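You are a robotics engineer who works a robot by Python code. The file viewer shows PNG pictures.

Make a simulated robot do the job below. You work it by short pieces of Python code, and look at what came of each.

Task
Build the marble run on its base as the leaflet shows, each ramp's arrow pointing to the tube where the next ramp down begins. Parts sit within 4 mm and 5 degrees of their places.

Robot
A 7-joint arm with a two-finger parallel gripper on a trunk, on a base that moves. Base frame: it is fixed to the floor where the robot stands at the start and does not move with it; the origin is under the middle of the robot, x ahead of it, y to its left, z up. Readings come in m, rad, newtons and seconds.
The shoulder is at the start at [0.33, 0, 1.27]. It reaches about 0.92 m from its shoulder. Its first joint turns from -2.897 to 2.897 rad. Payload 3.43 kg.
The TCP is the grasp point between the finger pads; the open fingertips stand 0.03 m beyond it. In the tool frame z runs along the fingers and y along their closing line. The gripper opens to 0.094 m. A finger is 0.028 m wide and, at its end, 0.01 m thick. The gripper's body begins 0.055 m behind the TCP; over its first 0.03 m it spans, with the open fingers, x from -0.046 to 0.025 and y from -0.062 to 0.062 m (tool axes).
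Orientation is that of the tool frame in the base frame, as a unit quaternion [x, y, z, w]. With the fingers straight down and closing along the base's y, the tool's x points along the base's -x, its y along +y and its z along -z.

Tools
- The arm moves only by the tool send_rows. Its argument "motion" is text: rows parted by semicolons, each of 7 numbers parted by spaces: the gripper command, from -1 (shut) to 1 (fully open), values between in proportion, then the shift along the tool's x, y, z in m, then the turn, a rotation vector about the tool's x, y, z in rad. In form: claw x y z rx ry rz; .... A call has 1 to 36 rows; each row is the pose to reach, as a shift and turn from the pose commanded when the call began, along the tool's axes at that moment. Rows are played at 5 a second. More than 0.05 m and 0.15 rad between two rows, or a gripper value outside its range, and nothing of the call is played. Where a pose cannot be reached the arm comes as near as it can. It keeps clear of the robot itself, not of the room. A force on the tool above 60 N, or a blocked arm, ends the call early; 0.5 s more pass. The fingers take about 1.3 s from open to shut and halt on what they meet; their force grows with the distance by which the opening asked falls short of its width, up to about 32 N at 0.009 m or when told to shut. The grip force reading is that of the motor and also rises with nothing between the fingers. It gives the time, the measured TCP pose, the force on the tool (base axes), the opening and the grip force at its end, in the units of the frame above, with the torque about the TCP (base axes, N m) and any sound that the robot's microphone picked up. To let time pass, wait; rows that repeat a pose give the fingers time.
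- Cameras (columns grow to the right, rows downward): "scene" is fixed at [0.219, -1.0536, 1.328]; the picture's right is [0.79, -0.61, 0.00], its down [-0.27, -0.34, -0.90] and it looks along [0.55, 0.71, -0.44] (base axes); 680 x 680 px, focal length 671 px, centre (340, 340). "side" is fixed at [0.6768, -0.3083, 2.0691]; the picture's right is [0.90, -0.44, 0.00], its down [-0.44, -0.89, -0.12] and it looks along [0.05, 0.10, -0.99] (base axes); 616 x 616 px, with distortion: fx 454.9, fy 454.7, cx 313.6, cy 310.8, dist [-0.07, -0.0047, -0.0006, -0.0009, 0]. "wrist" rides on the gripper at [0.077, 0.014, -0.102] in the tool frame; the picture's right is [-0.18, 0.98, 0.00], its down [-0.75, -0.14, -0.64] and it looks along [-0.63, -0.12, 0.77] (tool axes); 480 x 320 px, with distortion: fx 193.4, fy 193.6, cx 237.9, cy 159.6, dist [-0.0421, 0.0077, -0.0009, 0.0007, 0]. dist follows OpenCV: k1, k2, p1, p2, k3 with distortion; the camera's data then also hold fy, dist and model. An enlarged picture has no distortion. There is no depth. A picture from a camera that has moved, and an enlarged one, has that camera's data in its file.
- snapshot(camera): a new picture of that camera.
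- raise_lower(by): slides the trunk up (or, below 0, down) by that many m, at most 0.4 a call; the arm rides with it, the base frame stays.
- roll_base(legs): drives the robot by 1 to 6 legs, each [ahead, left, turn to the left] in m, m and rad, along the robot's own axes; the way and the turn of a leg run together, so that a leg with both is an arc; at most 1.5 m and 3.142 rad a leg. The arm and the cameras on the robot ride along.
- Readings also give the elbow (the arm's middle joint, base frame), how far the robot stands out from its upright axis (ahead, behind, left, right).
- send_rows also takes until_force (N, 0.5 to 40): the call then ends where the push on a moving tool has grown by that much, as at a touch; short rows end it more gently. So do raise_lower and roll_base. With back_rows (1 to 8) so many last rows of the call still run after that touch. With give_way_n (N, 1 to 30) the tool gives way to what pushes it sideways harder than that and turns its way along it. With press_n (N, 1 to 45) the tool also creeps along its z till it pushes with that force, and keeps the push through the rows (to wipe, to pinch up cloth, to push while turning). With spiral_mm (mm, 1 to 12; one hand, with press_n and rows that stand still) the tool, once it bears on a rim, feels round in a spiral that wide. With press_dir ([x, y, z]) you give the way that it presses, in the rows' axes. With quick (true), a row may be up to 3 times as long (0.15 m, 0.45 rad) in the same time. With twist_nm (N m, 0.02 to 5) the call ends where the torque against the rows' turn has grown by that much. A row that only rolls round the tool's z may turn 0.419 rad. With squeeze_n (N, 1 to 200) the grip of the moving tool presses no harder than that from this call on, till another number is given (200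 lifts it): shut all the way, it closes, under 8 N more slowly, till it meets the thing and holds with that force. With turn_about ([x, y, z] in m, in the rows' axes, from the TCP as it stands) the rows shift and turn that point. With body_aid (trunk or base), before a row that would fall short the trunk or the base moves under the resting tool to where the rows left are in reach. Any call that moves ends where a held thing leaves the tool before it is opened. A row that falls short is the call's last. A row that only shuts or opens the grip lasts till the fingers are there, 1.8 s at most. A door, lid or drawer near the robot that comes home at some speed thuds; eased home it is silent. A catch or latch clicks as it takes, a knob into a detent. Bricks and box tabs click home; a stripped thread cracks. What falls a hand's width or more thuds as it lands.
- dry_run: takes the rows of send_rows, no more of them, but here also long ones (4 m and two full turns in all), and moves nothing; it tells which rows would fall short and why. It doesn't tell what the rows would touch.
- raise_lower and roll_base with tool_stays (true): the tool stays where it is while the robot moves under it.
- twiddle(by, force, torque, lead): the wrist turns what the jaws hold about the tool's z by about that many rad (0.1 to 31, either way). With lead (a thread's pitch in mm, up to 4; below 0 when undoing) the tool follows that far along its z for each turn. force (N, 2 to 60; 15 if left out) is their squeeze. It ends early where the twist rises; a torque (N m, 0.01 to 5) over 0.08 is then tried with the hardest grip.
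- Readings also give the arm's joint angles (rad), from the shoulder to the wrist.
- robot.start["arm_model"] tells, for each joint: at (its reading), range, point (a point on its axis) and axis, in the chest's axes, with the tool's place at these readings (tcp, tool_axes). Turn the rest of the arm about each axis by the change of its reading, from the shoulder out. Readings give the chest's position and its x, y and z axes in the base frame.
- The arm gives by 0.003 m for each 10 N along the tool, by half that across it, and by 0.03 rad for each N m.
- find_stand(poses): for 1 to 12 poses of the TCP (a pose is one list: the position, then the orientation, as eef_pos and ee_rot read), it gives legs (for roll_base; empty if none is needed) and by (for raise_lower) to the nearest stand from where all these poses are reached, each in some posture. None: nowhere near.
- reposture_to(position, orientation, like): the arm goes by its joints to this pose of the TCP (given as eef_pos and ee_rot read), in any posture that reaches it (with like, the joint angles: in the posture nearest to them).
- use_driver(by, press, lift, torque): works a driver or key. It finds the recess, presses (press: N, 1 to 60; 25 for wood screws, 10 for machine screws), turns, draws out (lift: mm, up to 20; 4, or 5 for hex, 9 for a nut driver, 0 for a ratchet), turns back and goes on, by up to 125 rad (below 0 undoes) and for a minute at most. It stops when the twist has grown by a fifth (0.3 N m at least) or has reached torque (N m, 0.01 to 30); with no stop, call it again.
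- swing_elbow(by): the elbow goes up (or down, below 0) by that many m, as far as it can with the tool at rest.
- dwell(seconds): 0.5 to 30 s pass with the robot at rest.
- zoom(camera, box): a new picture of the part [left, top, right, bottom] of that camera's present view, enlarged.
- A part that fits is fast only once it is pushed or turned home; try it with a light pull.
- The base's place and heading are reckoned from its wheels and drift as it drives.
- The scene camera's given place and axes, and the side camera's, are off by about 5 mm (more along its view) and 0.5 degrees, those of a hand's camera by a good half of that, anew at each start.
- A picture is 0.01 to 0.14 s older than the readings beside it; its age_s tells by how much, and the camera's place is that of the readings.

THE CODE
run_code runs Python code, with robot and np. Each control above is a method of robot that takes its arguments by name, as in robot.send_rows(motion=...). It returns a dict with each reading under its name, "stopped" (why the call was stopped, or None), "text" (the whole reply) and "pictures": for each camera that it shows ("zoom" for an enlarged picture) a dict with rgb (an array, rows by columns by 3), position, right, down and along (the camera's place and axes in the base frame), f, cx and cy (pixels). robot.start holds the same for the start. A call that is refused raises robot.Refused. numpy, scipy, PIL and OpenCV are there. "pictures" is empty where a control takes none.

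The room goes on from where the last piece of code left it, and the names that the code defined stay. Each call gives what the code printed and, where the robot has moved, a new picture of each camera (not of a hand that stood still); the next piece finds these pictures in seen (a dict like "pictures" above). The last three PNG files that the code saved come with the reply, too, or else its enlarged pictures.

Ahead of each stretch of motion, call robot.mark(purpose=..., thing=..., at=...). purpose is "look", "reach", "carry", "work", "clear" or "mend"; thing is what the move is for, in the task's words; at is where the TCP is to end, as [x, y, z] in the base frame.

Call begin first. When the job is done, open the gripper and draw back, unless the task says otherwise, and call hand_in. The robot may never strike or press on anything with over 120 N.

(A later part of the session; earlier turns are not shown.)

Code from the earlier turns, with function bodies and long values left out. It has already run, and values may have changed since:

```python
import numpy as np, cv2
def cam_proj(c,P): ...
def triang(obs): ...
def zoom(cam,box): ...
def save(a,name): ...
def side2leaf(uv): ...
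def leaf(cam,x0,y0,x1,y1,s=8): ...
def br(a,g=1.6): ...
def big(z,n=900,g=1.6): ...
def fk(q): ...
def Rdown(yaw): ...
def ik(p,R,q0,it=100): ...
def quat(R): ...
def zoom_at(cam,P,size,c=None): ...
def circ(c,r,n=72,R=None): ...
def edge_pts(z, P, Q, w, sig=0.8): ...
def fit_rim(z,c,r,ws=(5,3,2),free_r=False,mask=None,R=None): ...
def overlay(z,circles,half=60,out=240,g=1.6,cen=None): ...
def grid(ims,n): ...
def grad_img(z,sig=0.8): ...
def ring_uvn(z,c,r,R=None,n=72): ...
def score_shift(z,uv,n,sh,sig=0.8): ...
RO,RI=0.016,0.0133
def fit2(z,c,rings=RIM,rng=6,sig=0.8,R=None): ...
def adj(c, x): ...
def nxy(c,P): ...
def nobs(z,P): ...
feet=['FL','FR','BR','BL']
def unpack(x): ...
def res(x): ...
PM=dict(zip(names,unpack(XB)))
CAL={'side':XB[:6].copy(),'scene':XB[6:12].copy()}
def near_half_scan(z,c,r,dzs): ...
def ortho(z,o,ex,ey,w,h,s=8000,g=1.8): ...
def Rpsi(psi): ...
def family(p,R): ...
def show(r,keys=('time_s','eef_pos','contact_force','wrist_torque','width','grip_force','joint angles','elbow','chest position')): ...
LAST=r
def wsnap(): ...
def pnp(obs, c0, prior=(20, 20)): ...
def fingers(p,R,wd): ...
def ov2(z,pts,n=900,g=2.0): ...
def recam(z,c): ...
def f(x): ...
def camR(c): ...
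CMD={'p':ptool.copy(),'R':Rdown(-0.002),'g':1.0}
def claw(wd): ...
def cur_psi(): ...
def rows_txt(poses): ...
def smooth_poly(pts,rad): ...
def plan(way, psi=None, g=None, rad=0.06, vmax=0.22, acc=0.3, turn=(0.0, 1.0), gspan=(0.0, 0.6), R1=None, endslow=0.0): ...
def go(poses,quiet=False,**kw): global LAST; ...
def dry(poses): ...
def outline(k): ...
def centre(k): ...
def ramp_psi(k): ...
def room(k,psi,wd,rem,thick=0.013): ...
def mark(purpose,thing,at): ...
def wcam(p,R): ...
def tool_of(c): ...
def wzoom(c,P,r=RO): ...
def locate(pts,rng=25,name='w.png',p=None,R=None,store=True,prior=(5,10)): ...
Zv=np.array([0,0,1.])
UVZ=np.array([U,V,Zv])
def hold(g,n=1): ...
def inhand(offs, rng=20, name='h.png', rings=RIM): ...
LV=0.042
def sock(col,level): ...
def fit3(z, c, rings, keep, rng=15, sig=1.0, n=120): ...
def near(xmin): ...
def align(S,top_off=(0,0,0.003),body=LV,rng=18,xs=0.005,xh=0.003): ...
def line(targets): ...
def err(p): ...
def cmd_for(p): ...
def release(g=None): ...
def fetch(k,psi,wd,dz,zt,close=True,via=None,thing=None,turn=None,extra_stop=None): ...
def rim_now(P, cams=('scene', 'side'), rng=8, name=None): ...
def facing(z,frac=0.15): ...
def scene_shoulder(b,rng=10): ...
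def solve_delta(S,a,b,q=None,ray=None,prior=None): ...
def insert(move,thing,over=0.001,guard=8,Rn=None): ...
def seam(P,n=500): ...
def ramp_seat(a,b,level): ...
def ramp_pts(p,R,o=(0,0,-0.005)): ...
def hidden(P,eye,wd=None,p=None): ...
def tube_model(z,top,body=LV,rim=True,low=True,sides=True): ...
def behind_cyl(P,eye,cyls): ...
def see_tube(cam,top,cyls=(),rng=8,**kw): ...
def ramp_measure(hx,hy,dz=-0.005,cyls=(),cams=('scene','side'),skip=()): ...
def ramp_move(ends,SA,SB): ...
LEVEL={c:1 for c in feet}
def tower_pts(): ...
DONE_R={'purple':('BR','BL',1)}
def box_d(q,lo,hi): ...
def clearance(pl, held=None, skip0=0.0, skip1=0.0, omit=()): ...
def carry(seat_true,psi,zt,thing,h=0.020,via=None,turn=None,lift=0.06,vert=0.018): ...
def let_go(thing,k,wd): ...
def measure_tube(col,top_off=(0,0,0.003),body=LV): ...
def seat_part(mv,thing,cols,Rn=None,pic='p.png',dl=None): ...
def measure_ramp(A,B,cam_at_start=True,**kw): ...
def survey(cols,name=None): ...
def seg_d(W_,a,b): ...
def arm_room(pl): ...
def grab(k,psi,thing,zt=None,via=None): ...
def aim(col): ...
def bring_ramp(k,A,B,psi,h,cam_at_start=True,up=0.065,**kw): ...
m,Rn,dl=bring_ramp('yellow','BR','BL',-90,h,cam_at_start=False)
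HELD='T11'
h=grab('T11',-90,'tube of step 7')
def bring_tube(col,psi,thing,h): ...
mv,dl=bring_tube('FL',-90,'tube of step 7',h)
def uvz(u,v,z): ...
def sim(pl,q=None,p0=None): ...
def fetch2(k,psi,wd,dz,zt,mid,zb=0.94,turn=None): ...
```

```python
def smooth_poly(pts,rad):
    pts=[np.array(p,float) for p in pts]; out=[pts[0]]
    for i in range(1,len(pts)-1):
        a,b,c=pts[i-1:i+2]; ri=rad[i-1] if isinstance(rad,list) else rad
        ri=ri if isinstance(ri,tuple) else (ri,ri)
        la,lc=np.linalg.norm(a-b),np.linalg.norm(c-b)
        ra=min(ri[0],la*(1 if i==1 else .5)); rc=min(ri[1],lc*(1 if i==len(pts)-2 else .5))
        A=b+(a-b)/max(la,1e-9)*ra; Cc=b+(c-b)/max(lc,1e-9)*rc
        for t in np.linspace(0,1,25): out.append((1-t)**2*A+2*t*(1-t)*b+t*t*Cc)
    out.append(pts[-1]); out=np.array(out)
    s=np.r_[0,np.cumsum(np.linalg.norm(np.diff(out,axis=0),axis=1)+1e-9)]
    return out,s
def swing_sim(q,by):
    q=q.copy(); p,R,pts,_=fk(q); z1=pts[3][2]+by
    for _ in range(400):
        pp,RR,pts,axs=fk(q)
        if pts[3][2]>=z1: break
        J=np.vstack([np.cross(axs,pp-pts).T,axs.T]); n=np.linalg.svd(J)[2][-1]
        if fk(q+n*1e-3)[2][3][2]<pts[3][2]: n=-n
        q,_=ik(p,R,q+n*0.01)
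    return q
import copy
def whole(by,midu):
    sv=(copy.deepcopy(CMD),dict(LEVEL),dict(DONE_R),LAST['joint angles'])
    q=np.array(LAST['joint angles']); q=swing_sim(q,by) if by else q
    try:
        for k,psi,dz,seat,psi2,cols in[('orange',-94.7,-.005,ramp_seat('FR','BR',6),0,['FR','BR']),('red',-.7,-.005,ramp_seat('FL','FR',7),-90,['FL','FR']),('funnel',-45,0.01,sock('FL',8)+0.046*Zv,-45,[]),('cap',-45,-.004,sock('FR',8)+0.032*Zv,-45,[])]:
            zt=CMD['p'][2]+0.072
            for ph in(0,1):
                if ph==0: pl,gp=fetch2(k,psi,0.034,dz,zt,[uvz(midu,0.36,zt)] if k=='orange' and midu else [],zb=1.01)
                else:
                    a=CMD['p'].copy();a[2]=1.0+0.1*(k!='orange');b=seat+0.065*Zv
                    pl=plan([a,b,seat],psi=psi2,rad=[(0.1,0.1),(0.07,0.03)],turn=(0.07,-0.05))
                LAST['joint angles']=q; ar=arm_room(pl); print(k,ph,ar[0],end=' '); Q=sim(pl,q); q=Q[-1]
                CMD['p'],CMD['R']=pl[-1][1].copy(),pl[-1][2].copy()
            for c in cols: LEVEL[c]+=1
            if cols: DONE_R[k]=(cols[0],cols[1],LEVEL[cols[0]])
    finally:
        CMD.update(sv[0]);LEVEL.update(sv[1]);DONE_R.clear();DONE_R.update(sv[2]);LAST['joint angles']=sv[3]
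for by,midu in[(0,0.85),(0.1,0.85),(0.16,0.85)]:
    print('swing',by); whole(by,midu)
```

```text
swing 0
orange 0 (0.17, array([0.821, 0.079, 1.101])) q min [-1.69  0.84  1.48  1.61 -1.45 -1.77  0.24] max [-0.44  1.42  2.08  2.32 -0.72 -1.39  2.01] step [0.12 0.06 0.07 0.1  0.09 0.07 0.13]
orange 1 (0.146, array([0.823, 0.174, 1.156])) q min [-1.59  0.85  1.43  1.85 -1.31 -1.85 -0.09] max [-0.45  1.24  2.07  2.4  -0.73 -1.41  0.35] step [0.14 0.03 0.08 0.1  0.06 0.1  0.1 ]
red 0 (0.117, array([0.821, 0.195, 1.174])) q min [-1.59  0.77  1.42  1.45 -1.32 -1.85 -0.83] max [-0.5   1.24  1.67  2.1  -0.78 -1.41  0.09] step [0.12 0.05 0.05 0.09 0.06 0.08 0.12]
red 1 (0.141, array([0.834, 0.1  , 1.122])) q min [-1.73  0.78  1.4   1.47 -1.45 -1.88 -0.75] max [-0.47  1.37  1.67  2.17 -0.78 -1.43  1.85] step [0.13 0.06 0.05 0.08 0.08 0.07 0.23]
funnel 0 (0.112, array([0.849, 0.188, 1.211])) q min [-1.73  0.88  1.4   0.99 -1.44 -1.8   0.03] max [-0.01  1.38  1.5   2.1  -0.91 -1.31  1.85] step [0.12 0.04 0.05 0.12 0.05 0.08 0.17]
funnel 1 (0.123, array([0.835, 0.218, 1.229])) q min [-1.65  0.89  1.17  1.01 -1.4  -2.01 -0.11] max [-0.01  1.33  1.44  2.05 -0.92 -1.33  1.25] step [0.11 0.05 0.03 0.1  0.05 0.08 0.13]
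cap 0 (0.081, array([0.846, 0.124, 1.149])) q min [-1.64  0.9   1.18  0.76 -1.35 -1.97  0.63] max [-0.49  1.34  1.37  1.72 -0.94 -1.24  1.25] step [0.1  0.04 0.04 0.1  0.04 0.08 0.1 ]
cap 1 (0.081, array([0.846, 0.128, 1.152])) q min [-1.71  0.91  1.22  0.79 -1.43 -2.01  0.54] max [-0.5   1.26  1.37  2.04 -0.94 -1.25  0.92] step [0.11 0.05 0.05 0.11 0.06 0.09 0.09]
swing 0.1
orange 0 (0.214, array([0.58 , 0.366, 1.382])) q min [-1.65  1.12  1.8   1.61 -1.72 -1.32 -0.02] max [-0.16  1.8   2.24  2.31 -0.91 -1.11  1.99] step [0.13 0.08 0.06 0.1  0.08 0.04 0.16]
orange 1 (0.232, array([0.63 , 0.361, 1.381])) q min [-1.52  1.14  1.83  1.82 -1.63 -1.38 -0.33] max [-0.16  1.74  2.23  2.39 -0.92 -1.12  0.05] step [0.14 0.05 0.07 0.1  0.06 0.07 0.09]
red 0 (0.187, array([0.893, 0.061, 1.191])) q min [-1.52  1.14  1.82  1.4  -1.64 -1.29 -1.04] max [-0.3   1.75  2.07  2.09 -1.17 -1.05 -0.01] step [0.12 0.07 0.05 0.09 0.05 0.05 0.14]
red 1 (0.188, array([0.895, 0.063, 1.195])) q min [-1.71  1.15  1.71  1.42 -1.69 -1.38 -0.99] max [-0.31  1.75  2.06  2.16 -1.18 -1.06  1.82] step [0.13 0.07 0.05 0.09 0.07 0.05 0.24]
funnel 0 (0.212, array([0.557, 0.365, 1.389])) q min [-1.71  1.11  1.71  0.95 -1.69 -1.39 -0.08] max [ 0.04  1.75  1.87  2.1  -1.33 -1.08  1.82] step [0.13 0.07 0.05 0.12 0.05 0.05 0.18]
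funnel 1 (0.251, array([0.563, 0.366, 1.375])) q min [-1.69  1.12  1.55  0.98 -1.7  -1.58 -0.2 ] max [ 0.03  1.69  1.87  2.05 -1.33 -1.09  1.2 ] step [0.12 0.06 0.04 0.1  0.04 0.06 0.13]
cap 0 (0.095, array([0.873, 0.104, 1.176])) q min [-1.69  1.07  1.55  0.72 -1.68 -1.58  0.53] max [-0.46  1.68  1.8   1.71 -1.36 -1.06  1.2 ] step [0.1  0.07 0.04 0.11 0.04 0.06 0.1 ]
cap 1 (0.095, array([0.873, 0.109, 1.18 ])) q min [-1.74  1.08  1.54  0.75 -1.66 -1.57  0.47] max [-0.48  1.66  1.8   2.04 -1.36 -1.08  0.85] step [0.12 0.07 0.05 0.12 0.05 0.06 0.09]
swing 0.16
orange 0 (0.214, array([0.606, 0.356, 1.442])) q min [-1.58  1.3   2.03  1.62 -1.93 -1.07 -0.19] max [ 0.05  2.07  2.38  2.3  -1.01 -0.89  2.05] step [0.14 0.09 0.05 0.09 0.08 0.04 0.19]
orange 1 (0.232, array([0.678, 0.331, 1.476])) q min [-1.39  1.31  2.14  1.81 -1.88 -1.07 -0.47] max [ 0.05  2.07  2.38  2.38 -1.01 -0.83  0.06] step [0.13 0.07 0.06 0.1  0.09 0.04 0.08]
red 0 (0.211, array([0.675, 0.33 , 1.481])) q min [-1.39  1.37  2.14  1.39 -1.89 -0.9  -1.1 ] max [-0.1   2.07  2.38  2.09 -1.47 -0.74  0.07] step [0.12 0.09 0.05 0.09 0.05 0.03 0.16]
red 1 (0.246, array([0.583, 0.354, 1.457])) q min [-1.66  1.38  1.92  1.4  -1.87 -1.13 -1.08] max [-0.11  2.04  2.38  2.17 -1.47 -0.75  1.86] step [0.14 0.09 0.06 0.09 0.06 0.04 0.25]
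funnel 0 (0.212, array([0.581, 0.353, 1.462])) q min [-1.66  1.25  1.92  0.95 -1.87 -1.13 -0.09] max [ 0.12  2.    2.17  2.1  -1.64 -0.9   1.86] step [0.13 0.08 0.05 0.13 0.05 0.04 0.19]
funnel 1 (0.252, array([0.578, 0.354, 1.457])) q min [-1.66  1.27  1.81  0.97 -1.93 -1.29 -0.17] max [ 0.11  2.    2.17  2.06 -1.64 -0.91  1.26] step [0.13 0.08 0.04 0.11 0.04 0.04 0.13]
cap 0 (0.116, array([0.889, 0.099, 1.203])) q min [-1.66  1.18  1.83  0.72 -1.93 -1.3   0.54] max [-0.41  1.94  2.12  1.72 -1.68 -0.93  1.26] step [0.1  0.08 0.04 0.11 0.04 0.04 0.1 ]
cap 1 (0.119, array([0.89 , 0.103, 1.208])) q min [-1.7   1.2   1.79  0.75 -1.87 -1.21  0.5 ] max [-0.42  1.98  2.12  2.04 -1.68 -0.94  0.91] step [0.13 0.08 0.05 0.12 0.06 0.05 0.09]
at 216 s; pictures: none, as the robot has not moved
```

```python
zt=CMD['p'][2]+0.072
pl,gp=fetch2('orange',ramp_psi('orange'),0.034,-0.005,zt,[uvz(0.85,0.36,zt-0.01)],zb=1.01)
cl=clearance(pl,None,0.004,0.004); ar=arm_room(pl); print(len(pl),cl,ar); assert cl[0]>0.015 and ar[0][0]>0.14
print(robot.dry_run(motion=rows_txt(pl))['text'])
mark('reach','orange ramp',gp); HELD='orange'
r=go(pl); h=inhand([(0.06,0,-0.005)],name=None)[0]
survey(feet)
save(np.hstack([big(zoom('scene',[40,40,380,380]),700,1.8),big(zoom('side',[150,60,430,340]),700,1.5)]),'a.png')
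```

```text
28 (np.float64(0.02836726674237975), array([0.714, 0.639, 1.123])) ((0.168, array([0.819, 0.081, 1.099])), 'end elbow', array([0.817, 0.081, 1.098]), 'q', array([-0.46,  0.83,  2.07,  1.83, -0.71, -1.4 ,  0.37]))
every row is in reach
stopped: | None | time_s=222.4 | eef_pos=[0.7538, -0.2284, 0.8087] | contact_force=[0.3, 0.1, -0.2] | wrist_torque=[0.03, 0.0, 0.05] | width=0.0223 | grip_force=31.7 | joint angles=[-0.44, 0.853, 2.079, 1.831, -0.737, -1.384, 0.347] | elbow=[0.8235, 0.0801, 1.1033] | chest position=[0.5694, -0.0009, 1.3602]
    ['mean force: [0.17, -0.06, -0.19]', "joints allow a turn about the tool's z of: [3.316, -4.189]"]
in hand [59.81 -0.12 -5.  ] 1.12
FL 6 [-0.38 -0.6  -0.03] ['side'] | FR 5 [-0.71 -1.22  0.02] ['scene', 'side'] | BR 5 [ 0.15 -1.15 -0.  ] ['side'] | BL 5 [ 0.23 -1.18 -0.01] ['side'] |
at 222 s; pictures: scene, wrist, side, a.png
```

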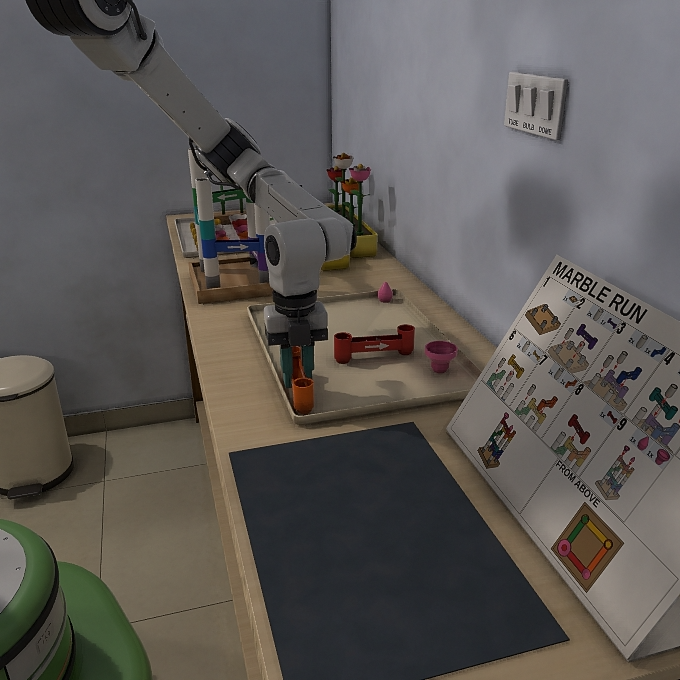

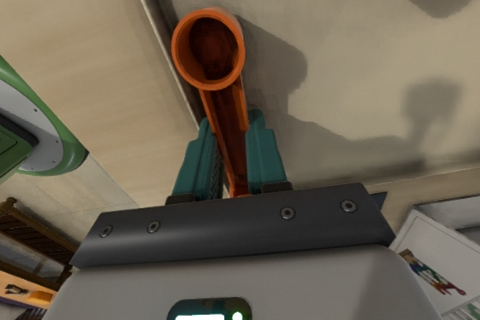

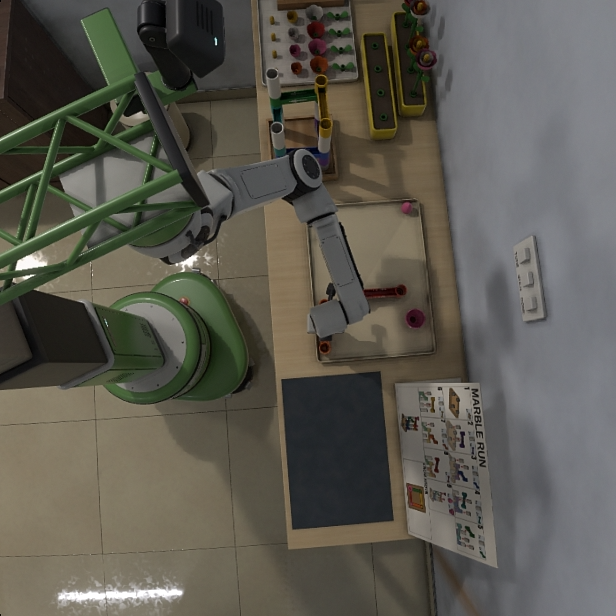

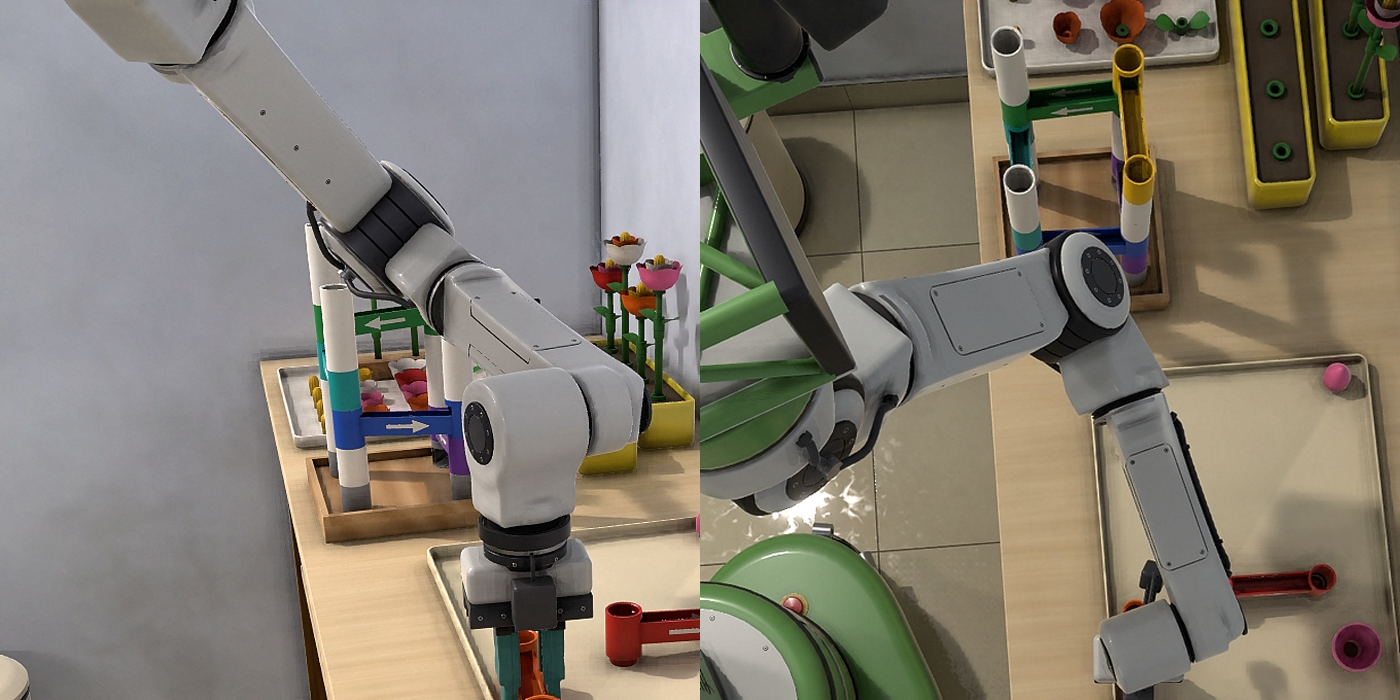

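```python
def arm_caps(q,off):
    p,R,pts,axs=fk(q); pts=pts+off; f1=pts[4]+axs[4]*((pts[5]-pts[4])@axs[4]); f0=pts[4]+axs[4]*((pts[3]-pts[4])@axs[4]+0.03)
    return [(pts[1],pts[3],0.055),(pts[3]-0.04*axs[3],pts[3]+0.04*axs[3],0.06),(f0,f1,0.05),(f1,pts[5]+(pts[5]-f1)*0.2,0.05)]
def arm_room(pl):
    # surface-to-surface room between the arm's links and the tower
    q=np.array(LAST['joint angles']); off=CMD['p']-fk(q)[0]; W_=tower_pts(); best=(9,None)
    for g,p,R in pl:
        q,e=ik(p-off,R,q,30); ds=[seg_d(W_,a,b)-r_ for a,b,r_ in arm_caps(q,off)]
        if min(ds)<best[0]: best=(round(float(min(ds)),3),int(np.argmin(ds)),np.round(UVZ@p,3))
    return best,'end elbow',np.round(fk(q)[2][3]+off,3),'q',np.round(q,2)
q=np.array(LAST['joint angles']); off=CMD['p']-fk(q)[0]
ims=[]
for cam,box in(('scene',[40,40,380,380]),('side',[150,60,430,340])):
    z=adj(zoom(cam,box),CAL[cam]); im=big(z,600,1.6); s_=600/z['rgb'].shape[1]
    for a,b,r_ in arm_caps(q,off):
        for t in np.linspace(0,1,4):
            P=a+(b-a)*t; uv=cam_proj(z,P)[0]*s_; cv2.circle(im,(int(uv[0]),int(uv[1])),int(r_*z['f']*s_/((P-z['position'])@z['along'])),(255,0,0),1)
    ims.append(im)
save(np.hstack(ims),'a.png')
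def carry2(seat_true,psi,up,mid,za,lift=0.058,h=0.02,turn=None):
    sc=cmd_for(seat_true); pre=sc+h*Zv; a=CMD['p'].copy(); z0=a[2]; a[2]=za; b=sc+up*Zv
    return plan([a]+mid+[b,pre],psi=psi,rad=[(za-z0-lift,0.12)]+[(0.2,0.2)]*len(mid)+[(0.07,up-h-0.018)],turn=(lift+0.01,-0.03) if turn is None else turn),sc
seat=(aim('FR')+aim('BR'))/2+Zv*(LV-0.005)-Rpsi(0)@np.array([h[0]-0.06,h[1],0]); zt=seat[2]+0.065
for za,mid in[(zt,[]),(1.05,[uvz(0.85,0.25,zt)]),(zt,[uvz(0.86,0.28,zt+0.01)])]:
    pl,sc=carry2(seat,0,0.065,mid,za); print(len(pl),clearance(pl,'ramp',0.004,0.004,omit=('orange',)),arm_room(pl)); sim(pl)
```

```text
21 (np.float64(0.040869722457401364), array([0.769, 0.52 , 1.109])) ((0.087, 1, array([0.781, 0.199, 1.125])), 'end elbow', array([0.605, 0.33 , 1.205]), 'q', array([-1.57,  1.12,  1.41,  1.92, -1.19, -1.86,  0.11]))
q min [-1.57  0.86  1.35  1.85 -1.35 -2.01 -0.4 ] max [-0.43  1.16  2.07  2.45 -0.74 -1.4   0.34] step [0.18 0.08 0.11 0.1  0.12 0.11 0.13]
21 (np.float64(0.04012436855072585), array([0.771, 0.521, 1.108])) ((0.081, 1, array([0.831, 0.218, 1.108])), 'end elbow', array([0.606, 0.325, 1.193]), 'q', array([-1.57,  1.08,  1.38,  1.92, -1.16, -1.9 ,  0.12]))
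q min [-1.57  0.86  1.31  1.85 -1.29 -2.   -0.17] max [-0.44  1.13  2.07  2.31 -0.74 -1.4   0.34] step [0.11 0.03 0.1  0.09 0.08 0.1  0.1 ]
22 (np.float64(0.04015932262139241), array([0.771, 0.522, 1.108])) ((0.093, 1, array([0.836, 0.22 , 1.132])), 'end elbow', array([0.606, 0.325, 1.194]), 'q', array([-1.57,  1.09,  1.38,  1.92, -1.16, -1.89,  0.12]))
q min [-1.57  0.86  1.31  1.85 -1.34 -2.01 -0.31] max [-0.42  1.13  2.07  2.33 -0.74 -1.4   0.34] step [0.13 0.05 0.12 0.09 0.1  0.1  0.11]
at 222 s; pictures: a.png
```

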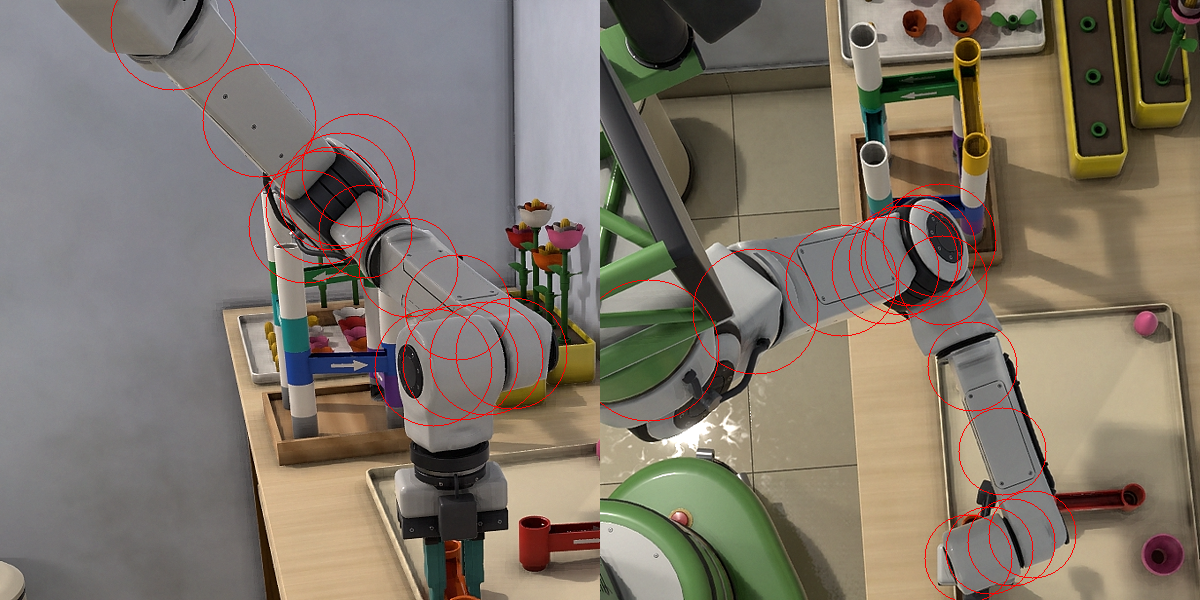

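```python
pl,sc=carry2(seat,0,0.065,[uvz(0.85,0.28,zt+0.005)],zt)
t=robot.dry_run(motion=rows_txt(pl))['text']; print(t,arm_room(pl)); assert 'every row' in t
mark('carry','orange ramp',sc)
r=go(pl)
m,Rn,dl=measure_ramp('FR','BR',True)
```

```text
every row is in reach ((0.091, 1, array([0.83 , 0.221, 1.128])), 'end elbow', array([0.606, 0.326, 1.195]), 'q', array([-1.57,  1.09,  1.38,  1.92, -1.16, -1.89,  0.12]))
stopped: | None | time_s=227.4 | eef_pos=[0.9065, 0.2277, 1.08] | contact_force=[0.3, -1.4, -0.6] | wrist_torque=[0.01, -0.01, -0.01] | width=0.022 | grip_force=32.2 | joint angles=[-1.576, 1.372, 1.618, 1.913, -1.368, -1.593, 0.023] | elbow=[0.6068, 0.3637, 1.2848] | chest position=[0.5689, -0.001, 1.3603]
    ["joints allow a turn about the tool's z of: [1.745, -3.142]"]
in hand [59.75 -0.09 -5.  ] 1.09
end 0 scene n 366 score 0.99 [0.19 0.02 0.23]
end 0 side n 287 score 1.09 [0.01 0.08 0.05]
end 1 scene n 368 score 0.93 [-0.25  0.06  0.09]
end 1 side n 165 score 1.06 [0.1  0.07 0.05]
fit: shift [0.03 0.03 0.16] yaw, pitch mrad [1.2 1.3] worst 2.2
move [ -0.04  -0.1  -20.26] yaw mrad -0.0
at 227 s; pictures: scene, wrist, side, m.png
```

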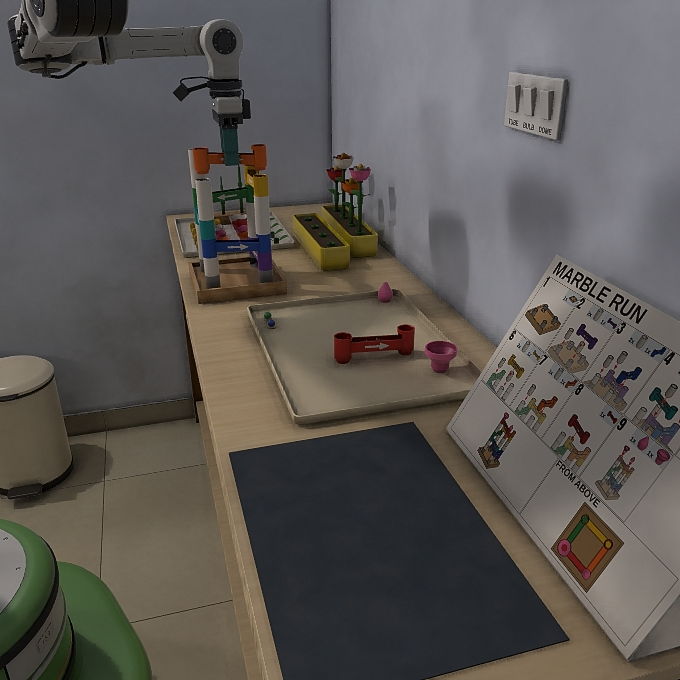

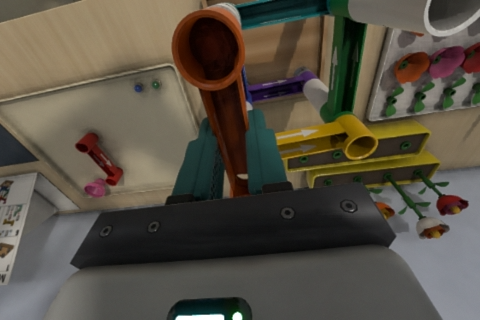

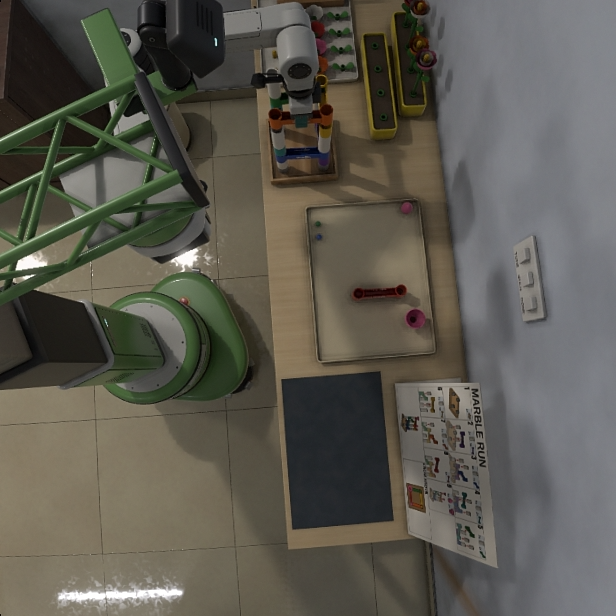

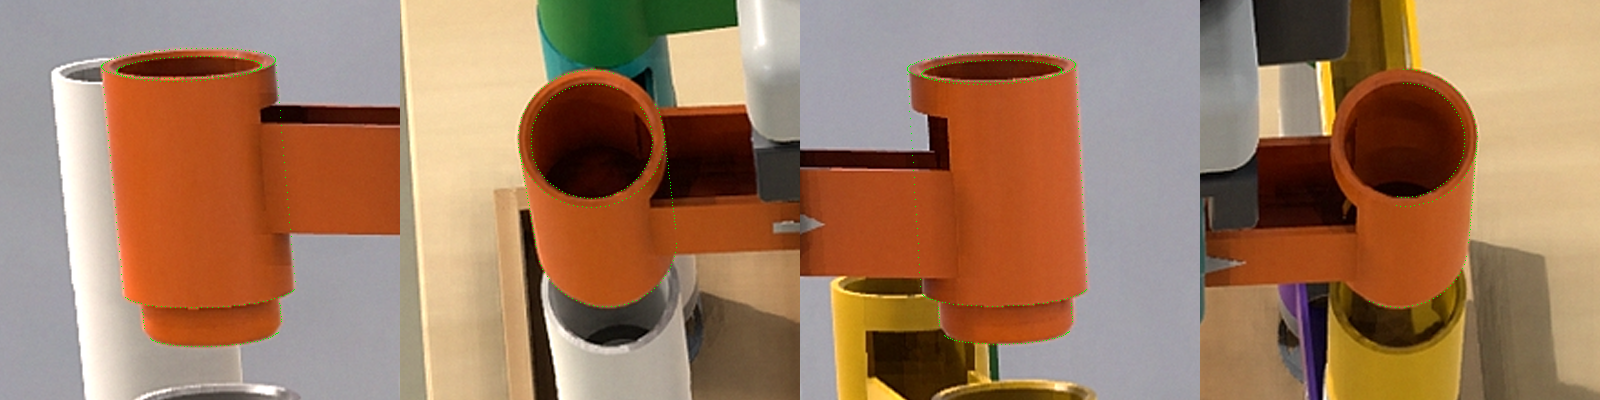

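```python
def whole(by,items,start=None):
    sv=(copy.deepcopy(CMD),dict(LEVEL),dict(DONE_R),LAST['joint angles'])
    q=np.array(LAST['joint angles']); q=swing_sim(q,by) if by else q; print('swing',by,np.round(q,2))
    try:
        if start: start()
        for k,psi,dz,seat,psi2,cols in items:
            zt=CMD['p'][2]+0.052
            for ph in(0,1):
                if ph==0: pl,gp=fetch2(k,psi,0.034,dz,zt,[],zb=1.05)
                else:
                    a=CMD['p'].copy();a[2]=1.1;b=seat+0.065*Zv
                    pl=plan([a,b,seat+0.02*Zv],psi=psi2,rad=[(0.2,0.1),(0.07,0.03)],turn=(0.07,-0.05))
                LAST['joint angles']=q; ar=arm_room(pl); print('  ',k,ph,ar[0],ar[2]); q=ar[-1]
                CMD['p'],CMD['R']=pl[-1][1].copy(),pl[-1][2].copy()
            for c in cols: LEVEL[c]+=1
            if len(cols)==2: DONE_R[k]=(cols[0],cols[1],LEVEL[cols[0]])
    finally:
        CMD.update(sv[0]);LEVEL.update(sv[1]);DONE_R.clear();DONE_R.update(sv[2]);LAST['joint angles']=sv[3]
def st(): LEVEL['FR']+=1;LEVEL['BR']+=1;DONE_R['orange']=('FR','BR',6)
items=[('red',-.7,-.005,ramp_seat('FL','FR',7),-90,['FL','FR']),('funnel',-60,0.01,sock('FL',8)+0.046*Zv,-60,['FL']),('cap',-60,-.004,sock('FR',8)+0.032*Zv,-60,[])]
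for by in(0,0.1,0.15,0.19): whole(by,items,st)
```

```text
swing 0 [-1.58  1.37  1.62  1.91 -1.37 -1.59  0.02]
   red 0 (0.083, 2, array([0.95 , 0.131, 0.855])) [0.849 0.083 1.13 ]
   red 1 (0.083, 2, array([0.95 , 0.131, 0.865])) [0.548 0.364 1.324]
   funnel 0 (0.088, 1, array([0.933, 0.225, 1.091])) [ 0.882 -0.045  1.159]
   funnel 1 (0.099, 1, array([0.927, 0.256, 1.141])) [0.567 0.365 1.326]
   cap 0 (0.032, 2, array([1.062, 0.378, 0.819])) [0.862 0.109 1.156]
   cap 1 (0.034, 2, array([1.062, 0.378, 0.831])) [0.547 0.359 1.302]
swing 0.1 [-1.52  1.67  1.86  1.91 -1.57 -1.26 -0.01]
   red 0 (0.107, 1, array([0.95 , 0.131, 0.81 ])) [0.895 0.061 1.192]
   red 1 (0.107, 1, array([0.95 , 0.131, 0.817])) [0.555 0.363 1.396]
   funnel 0 (0.171, 1, array([0.933, 0.225, 1.091])) [ 0.9   -0.058  1.193]
   funnel 1 (0.188, 1, array([0.947, 0.219, 1.134])) [0.564 0.367 1.398]
   cap 0 (0.046, 2, array([1.062, 0.378, 0.805])) [0.879 0.109 1.182]
   cap 1 (0.048, 2, array([1.062, 0.378, 0.812])) [0.546 0.365 1.401]
swing 0.15 [-1.46  1.82  2.01  1.91 -1.68 -1.08 -0.  ]
   red 0 (0.129, 1, array([0.95 , 0.131, 0.81 ])) [0.914 0.039 1.224]
   red 1 (0.13, 1, array([0.95 , 0.131, 0.817])) [0.564 0.359 1.432]
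   funnel 0 (0.177, 3, array([0.708, 0.59 , 1.129])) [ 0.905 -0.068  1.21 ]
   funnel 1 (0.207, 1, array([1.043, 0.047, 0.844])) [0.568 0.357 1.435]
   cap 0 (0.058, 2, array([1.062, 0.378, 0.805])) [0.882 0.101 1.192]
   cap 1 (0.06, 2, array([1.062, 0.378, 0.812])) [0.549 0.35  1.448]
swing 0.19 [-1.4   1.94  2.15  1.91 -1.79 -0.93  0.03]
   red 0 (0.161, 1, array([0.95 , 0.131, 0.81 ])) [0.926 0.012 1.254]
   red 1 (0.163, 1, array([0.95 , 0.131, 0.817])) [0.576 0.353 1.465]
   funnel 0 (0.177, 3, array([0.708, 0.59 , 1.129])) [ 0.915 -0.078  1.227]
   funnel 1 (0.217, 1, array([1.043, 0.047, 0.825])) [0.576 0.352 1.47 ]
   cap 0 (0.065, 2, array([1.062, 0.378, 0.805])) [0.897 0.108 1.206]
   cap 1 (0.069, 2, array([1.062, 0.378, 0.812])) [0.562 0.339 1.493]
at 227 s; pictures: none, as the robot has not moved
```

```python
seat_part(m,'orange ramp',['FR','BR'],Rn=Rn,dl=dl); DONE_R['orange']=('FR','BR',6)
let_go('orange ramp','orange',0.036)
zt=CMD['p'][2]+0.072
pl,gp=fetch2('red',ramp_psi('red'),0.034,-0.005,zt,[],zb=1.08)
cl=clearance(pl,None,0.004,0.004); ar=arm_room(pl); print(len(pl),cl,ar); assert cl[0]>0.015 and ar[0][0]>0.06
mark('reach','red ramp',gp); HELD='red'
r=go(pl); h=inhand([(0.06,0,-0.005)],name=None)[0]
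survey(feet,'s.png')
```

```text
stopped: | None | time_s=229.4 | eef_pos=[0.9074, 0.2264, 1.0594] | contact_force=[-0.3, 1.2, 2.6] | wrist_torque=[0.04, -0.03, 0.01] | width=0.022 | grip_force=32.4 | joint angles=[-1.578, 1.34, 1.649, 1.901, -1.326, -1.571, 0.03] | elbow=[0.6057, 0.3617, 1.2743] | chest position=[0.5688, -0.001, 1.3603]
    ['mean force: [0.35, 1.38, 3.28]', "joints allow a turn about the tool's z of: [1.92, -3.142]"]
force u,v,z [-0.16  1.41  3.28]
24 (np.float64(0.028611882307724795), array([0.774, 0.516, 1.115])) ((0.084, 1, array([0.95 , 0.131, 0.88 ])), 'end elbow', array([0.851, 0.082, 1.133]), 'q', array([-0.43,  0.94,  1.84,  1.43, -0.95, -1.27, -0.81]))
stopped: | None | time_s=235.9 | eef_pos=[0.9368, -0.2093, 0.8087] | contact_force=[-0.3, -0.7, -0.5] | wrist_torque=[0.04, 0.03, -0.03] | width=0.022 | grip_force=32.3 | joint angles=[-0.428, 0.946, 1.847, 1.428, -0.958, -1.264, -0.812] | elbow=[0.8528, 0.0867, 1.1335] | chest position=[0.569, -0.0012, 1.3605]
    ['mean force: [0.13, 0.1, -0.04]', "joints allow a turn about the tool's z of: [4.014, -2.793]"]
in hand [59.84 -0.03 -5.  ] 1.13
FL 6 [-0.16 -0.69 -0.03] ['scene', 'side'] | FR 6 [ 0.21 -1.24 -0.04] ['scene', 'side'] | BR 6 [ 0.15 -1.39 -0.02] ['side'] | BL 5 [ 0.38 -1.32 -0.01] ['side'] |
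at 236 s; pictures: scene, wrist, side, p.png, s.png
```

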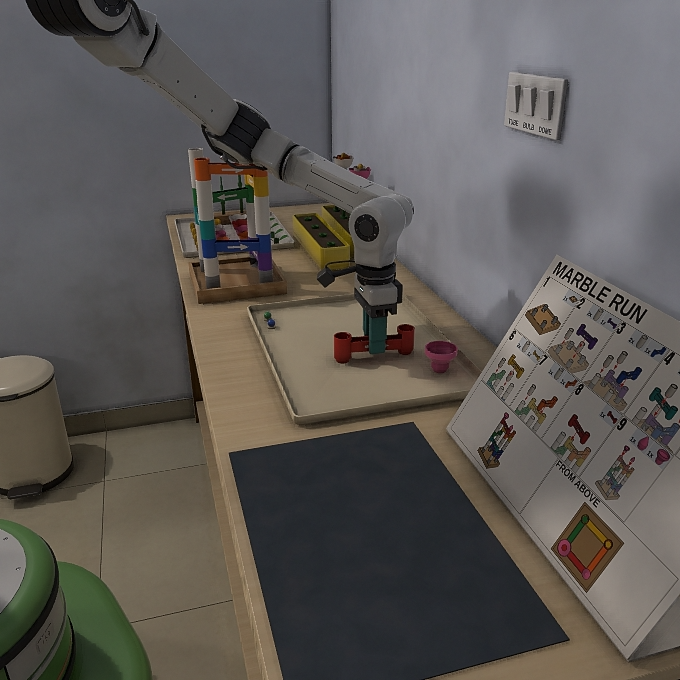

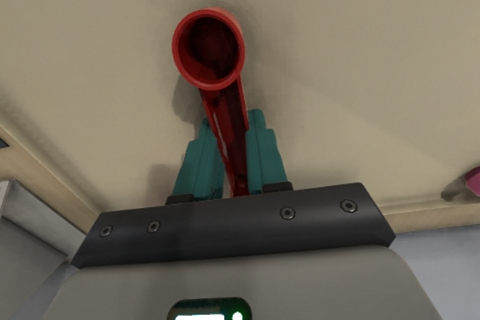

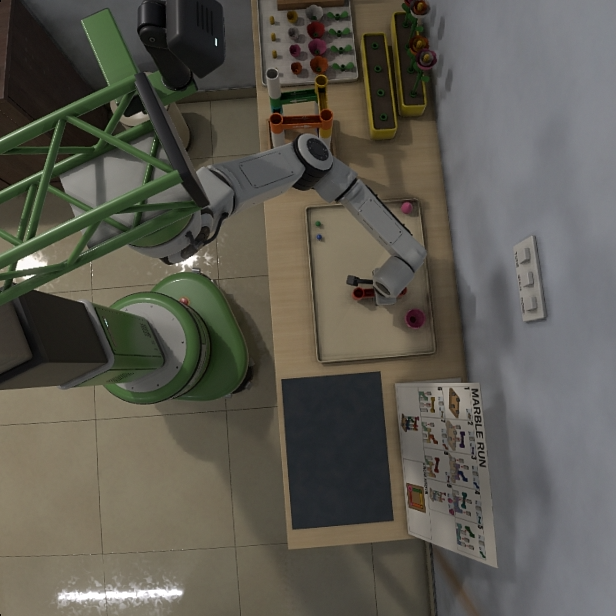

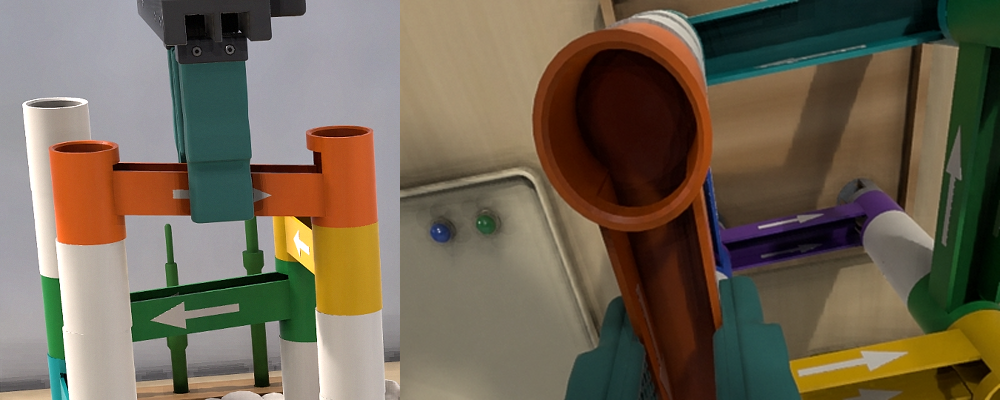

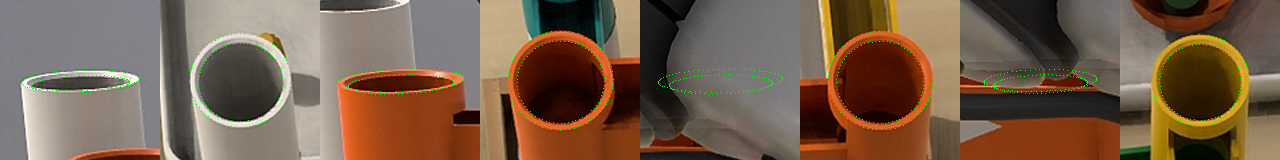

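```python
seat=(aim('FL')+aim('FR'))/2+Zv*(LV-0.005)-Rpsi(-90)@np.array([h[0]-0.06,h[1],0]); zt=seat[2]+0.065
pl,sc=carry2(seat,-90,0.065,[],zt)
cl=clearance(pl,'ramp',0.004,0.004,omit=('red',)); ar=arm_room(pl); print(len(pl),cl,ar); sim(pl); assert cl[0]>0.02 and ar[0][0]>0.06
t=robot.dry_run(motion=rows_txt(pl))['text']; print(t); assert 'every row' in t
mark('carry','red ramp',sc)
r=go(pl)
m,Rn,dl=measure_ramp('FL','FR',True)
```

```text
23 (np.float64(0.040221673913484704), array([0.712, 0.582, 1.15 ])) ((0.085, 1, array([0.95 , 0.131, 0.865])), 'end elbow', array([0.548, 0.36 , 1.305]), 'q', array([-1.73,  1.42,  1.53,  1.84, -1.43, -1.65,  1.83]))
q min [-1.73  0.95  1.46  1.45 -1.54 -1.72 -0.87] max [-0.43  1.47  1.84  2.16 -0.96 -1.28  1.83] step [0.13 0.07 0.05 0.09 0.08 0.06 0.24]
every row is in reach
stopped: | None | time_s=241.1 | eef_pos=[0.8715, 0.304, 1.1209] | contact_force=[0.4, -0.2, -0.2] | wrist_torque=[0.01, 0.01, 0.01] | width=0.022 | grip_force=32.4 | joint angles=[-1.73, 1.415, 1.532, 1.848, -1.426, -1.649, 1.822] | elbow=[0.5488, 0.365, 1.3068] | chest position=[0.5694, -0.0007, 1.3598]
    ["joints allow a turn about the tool's z of: [1.047, -4.887]"]
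in hand [59.81 -0.02 -5.  ] 1.14
end 0 scene n 97 score 1.15 [ 0.08 -0.12 -0.85]
end 0 hidden
end 1 scene n 366 score 1.07 [ 0.2  -0.19 -1.2 ]
end 1 side n 305 score 1.14 [ 0.19 -0.75 -0.47]
fit: shift [ 0.12 -0.33 -1.02] yaw, pitch mrad [0.8 2.3] worst 0.2
move [ -0.12   0.32 -19.07] yaw mrad 0.6
at 241 s; pictures: scene, wrist, side, m.png
```

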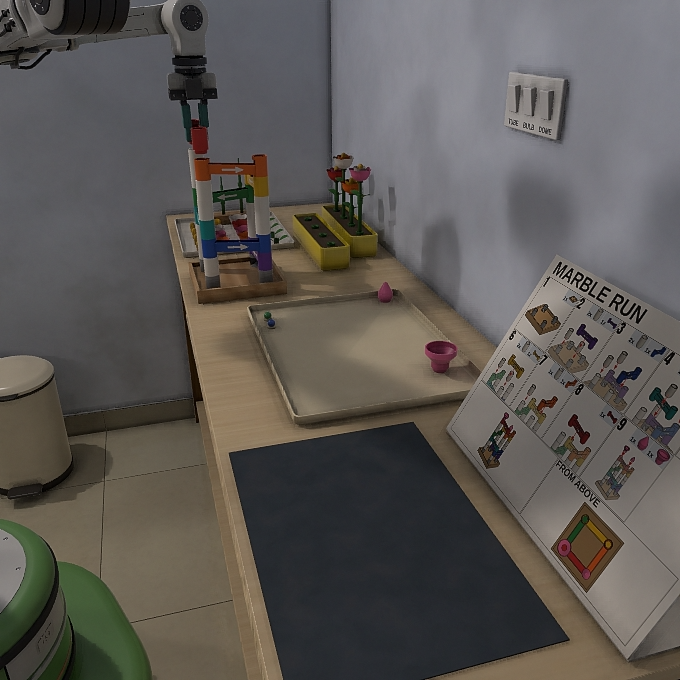

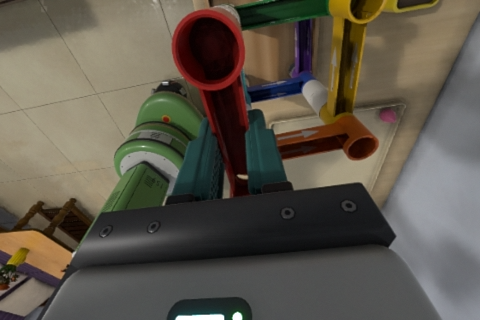

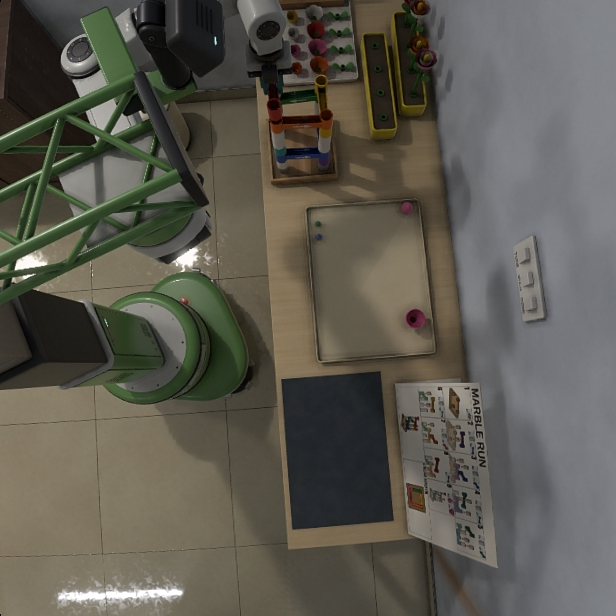

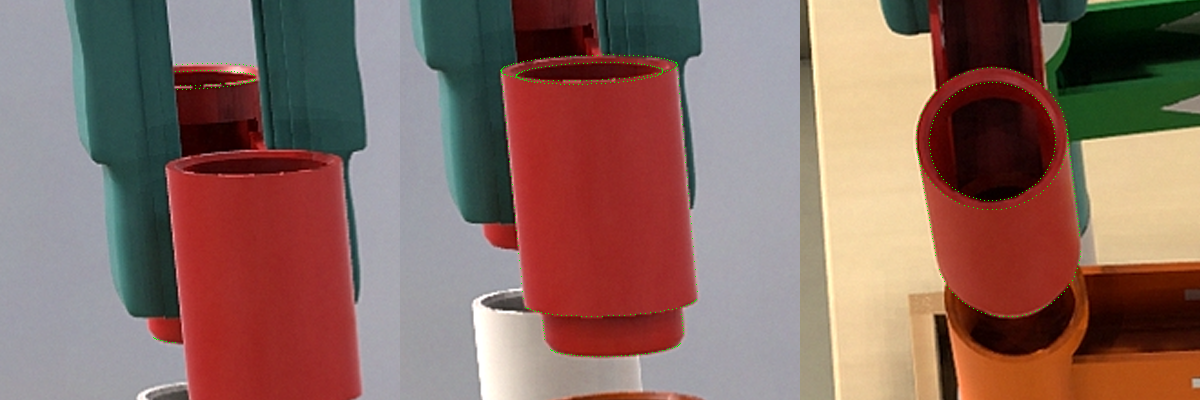

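```python
seat_part(m,'red ramp',['FL','FR'],Rn=Rn,dl=dl); DONE_R['red']=('FL','FR',7)
ZF=PM['T5'][2]-0.050
ims=[]
for k in('funnel','cap'):
    b=PM[k].copy(); b[2]=ZF+0.008
    z=adj(zoom_at('scene',b+0.015*Zv,113),CAL['scene'])
    for r_,lo,hi in([(0.029,0.020,0.032),(RO,-0.003,0.003)] if k=='funnel' else [(RO,-0.003,0.003),(RO,0.008,0.016)]):
        dz=np.arange(lo,hi,0.0002); s_=near_half_scan(z,b,r_,dz); print(k,r_,round(dz[s_.argmax()]*1e3,1),round(s_.max(),2))
    C_=[circ(b,RO),circ(b-0.008*Zv,0.0122)]+([circ(b+0.036*Zv,0.029),circ(b+0.026*Zv,0.029)] if k=='funnel' else [circ(b+0.012*Zv,RO)])
    ims.append(overlay(z,C_,half=150 if k=='funnel' else 110,out=500,g=2,cen=cam_proj(z,b+0.015*Zv)[0]))
    if k=='cap':
        z=adj(zoom_at('side',b,102),CAL['side']); ims.append(overlay(z,C_[::2],half=60,out=500,g=2))
save(np.hstack(ims),'a.png')
```

```text
stopped: | None | time_s=243.0 | eef_pos=[0.8736, 0.3052, 1.1013] | contact_force=[-0.6, 0.0, -1.0] | wrist_torque=[0.02, -0.01, -0.01] | width=0.022 | grip_force=31.8 | joint angles=[-1.733, 1.386, 1.559, 1.841, -1.393, -1.628, 1.829] | elbow=[0.5477, 0.3657, 1.2945] | chest position=[0.5694, -0.0008, 1.3598]
    ['mean force: [0.38, 0.13, -0.49]', "joints allow a turn about the tool's z of: [1.047, -4.887]"]
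force u,v,z [ 0.31  0.26 -0.49]
funnel 0.029 26.8 0.59
funnel 0.016 0.0 0.82
cap 0.016 -0.2 0.82
cap 0.016 11.6 0.35
at 243 s; pictures: scene, wrist, side, p.png, a.png
```

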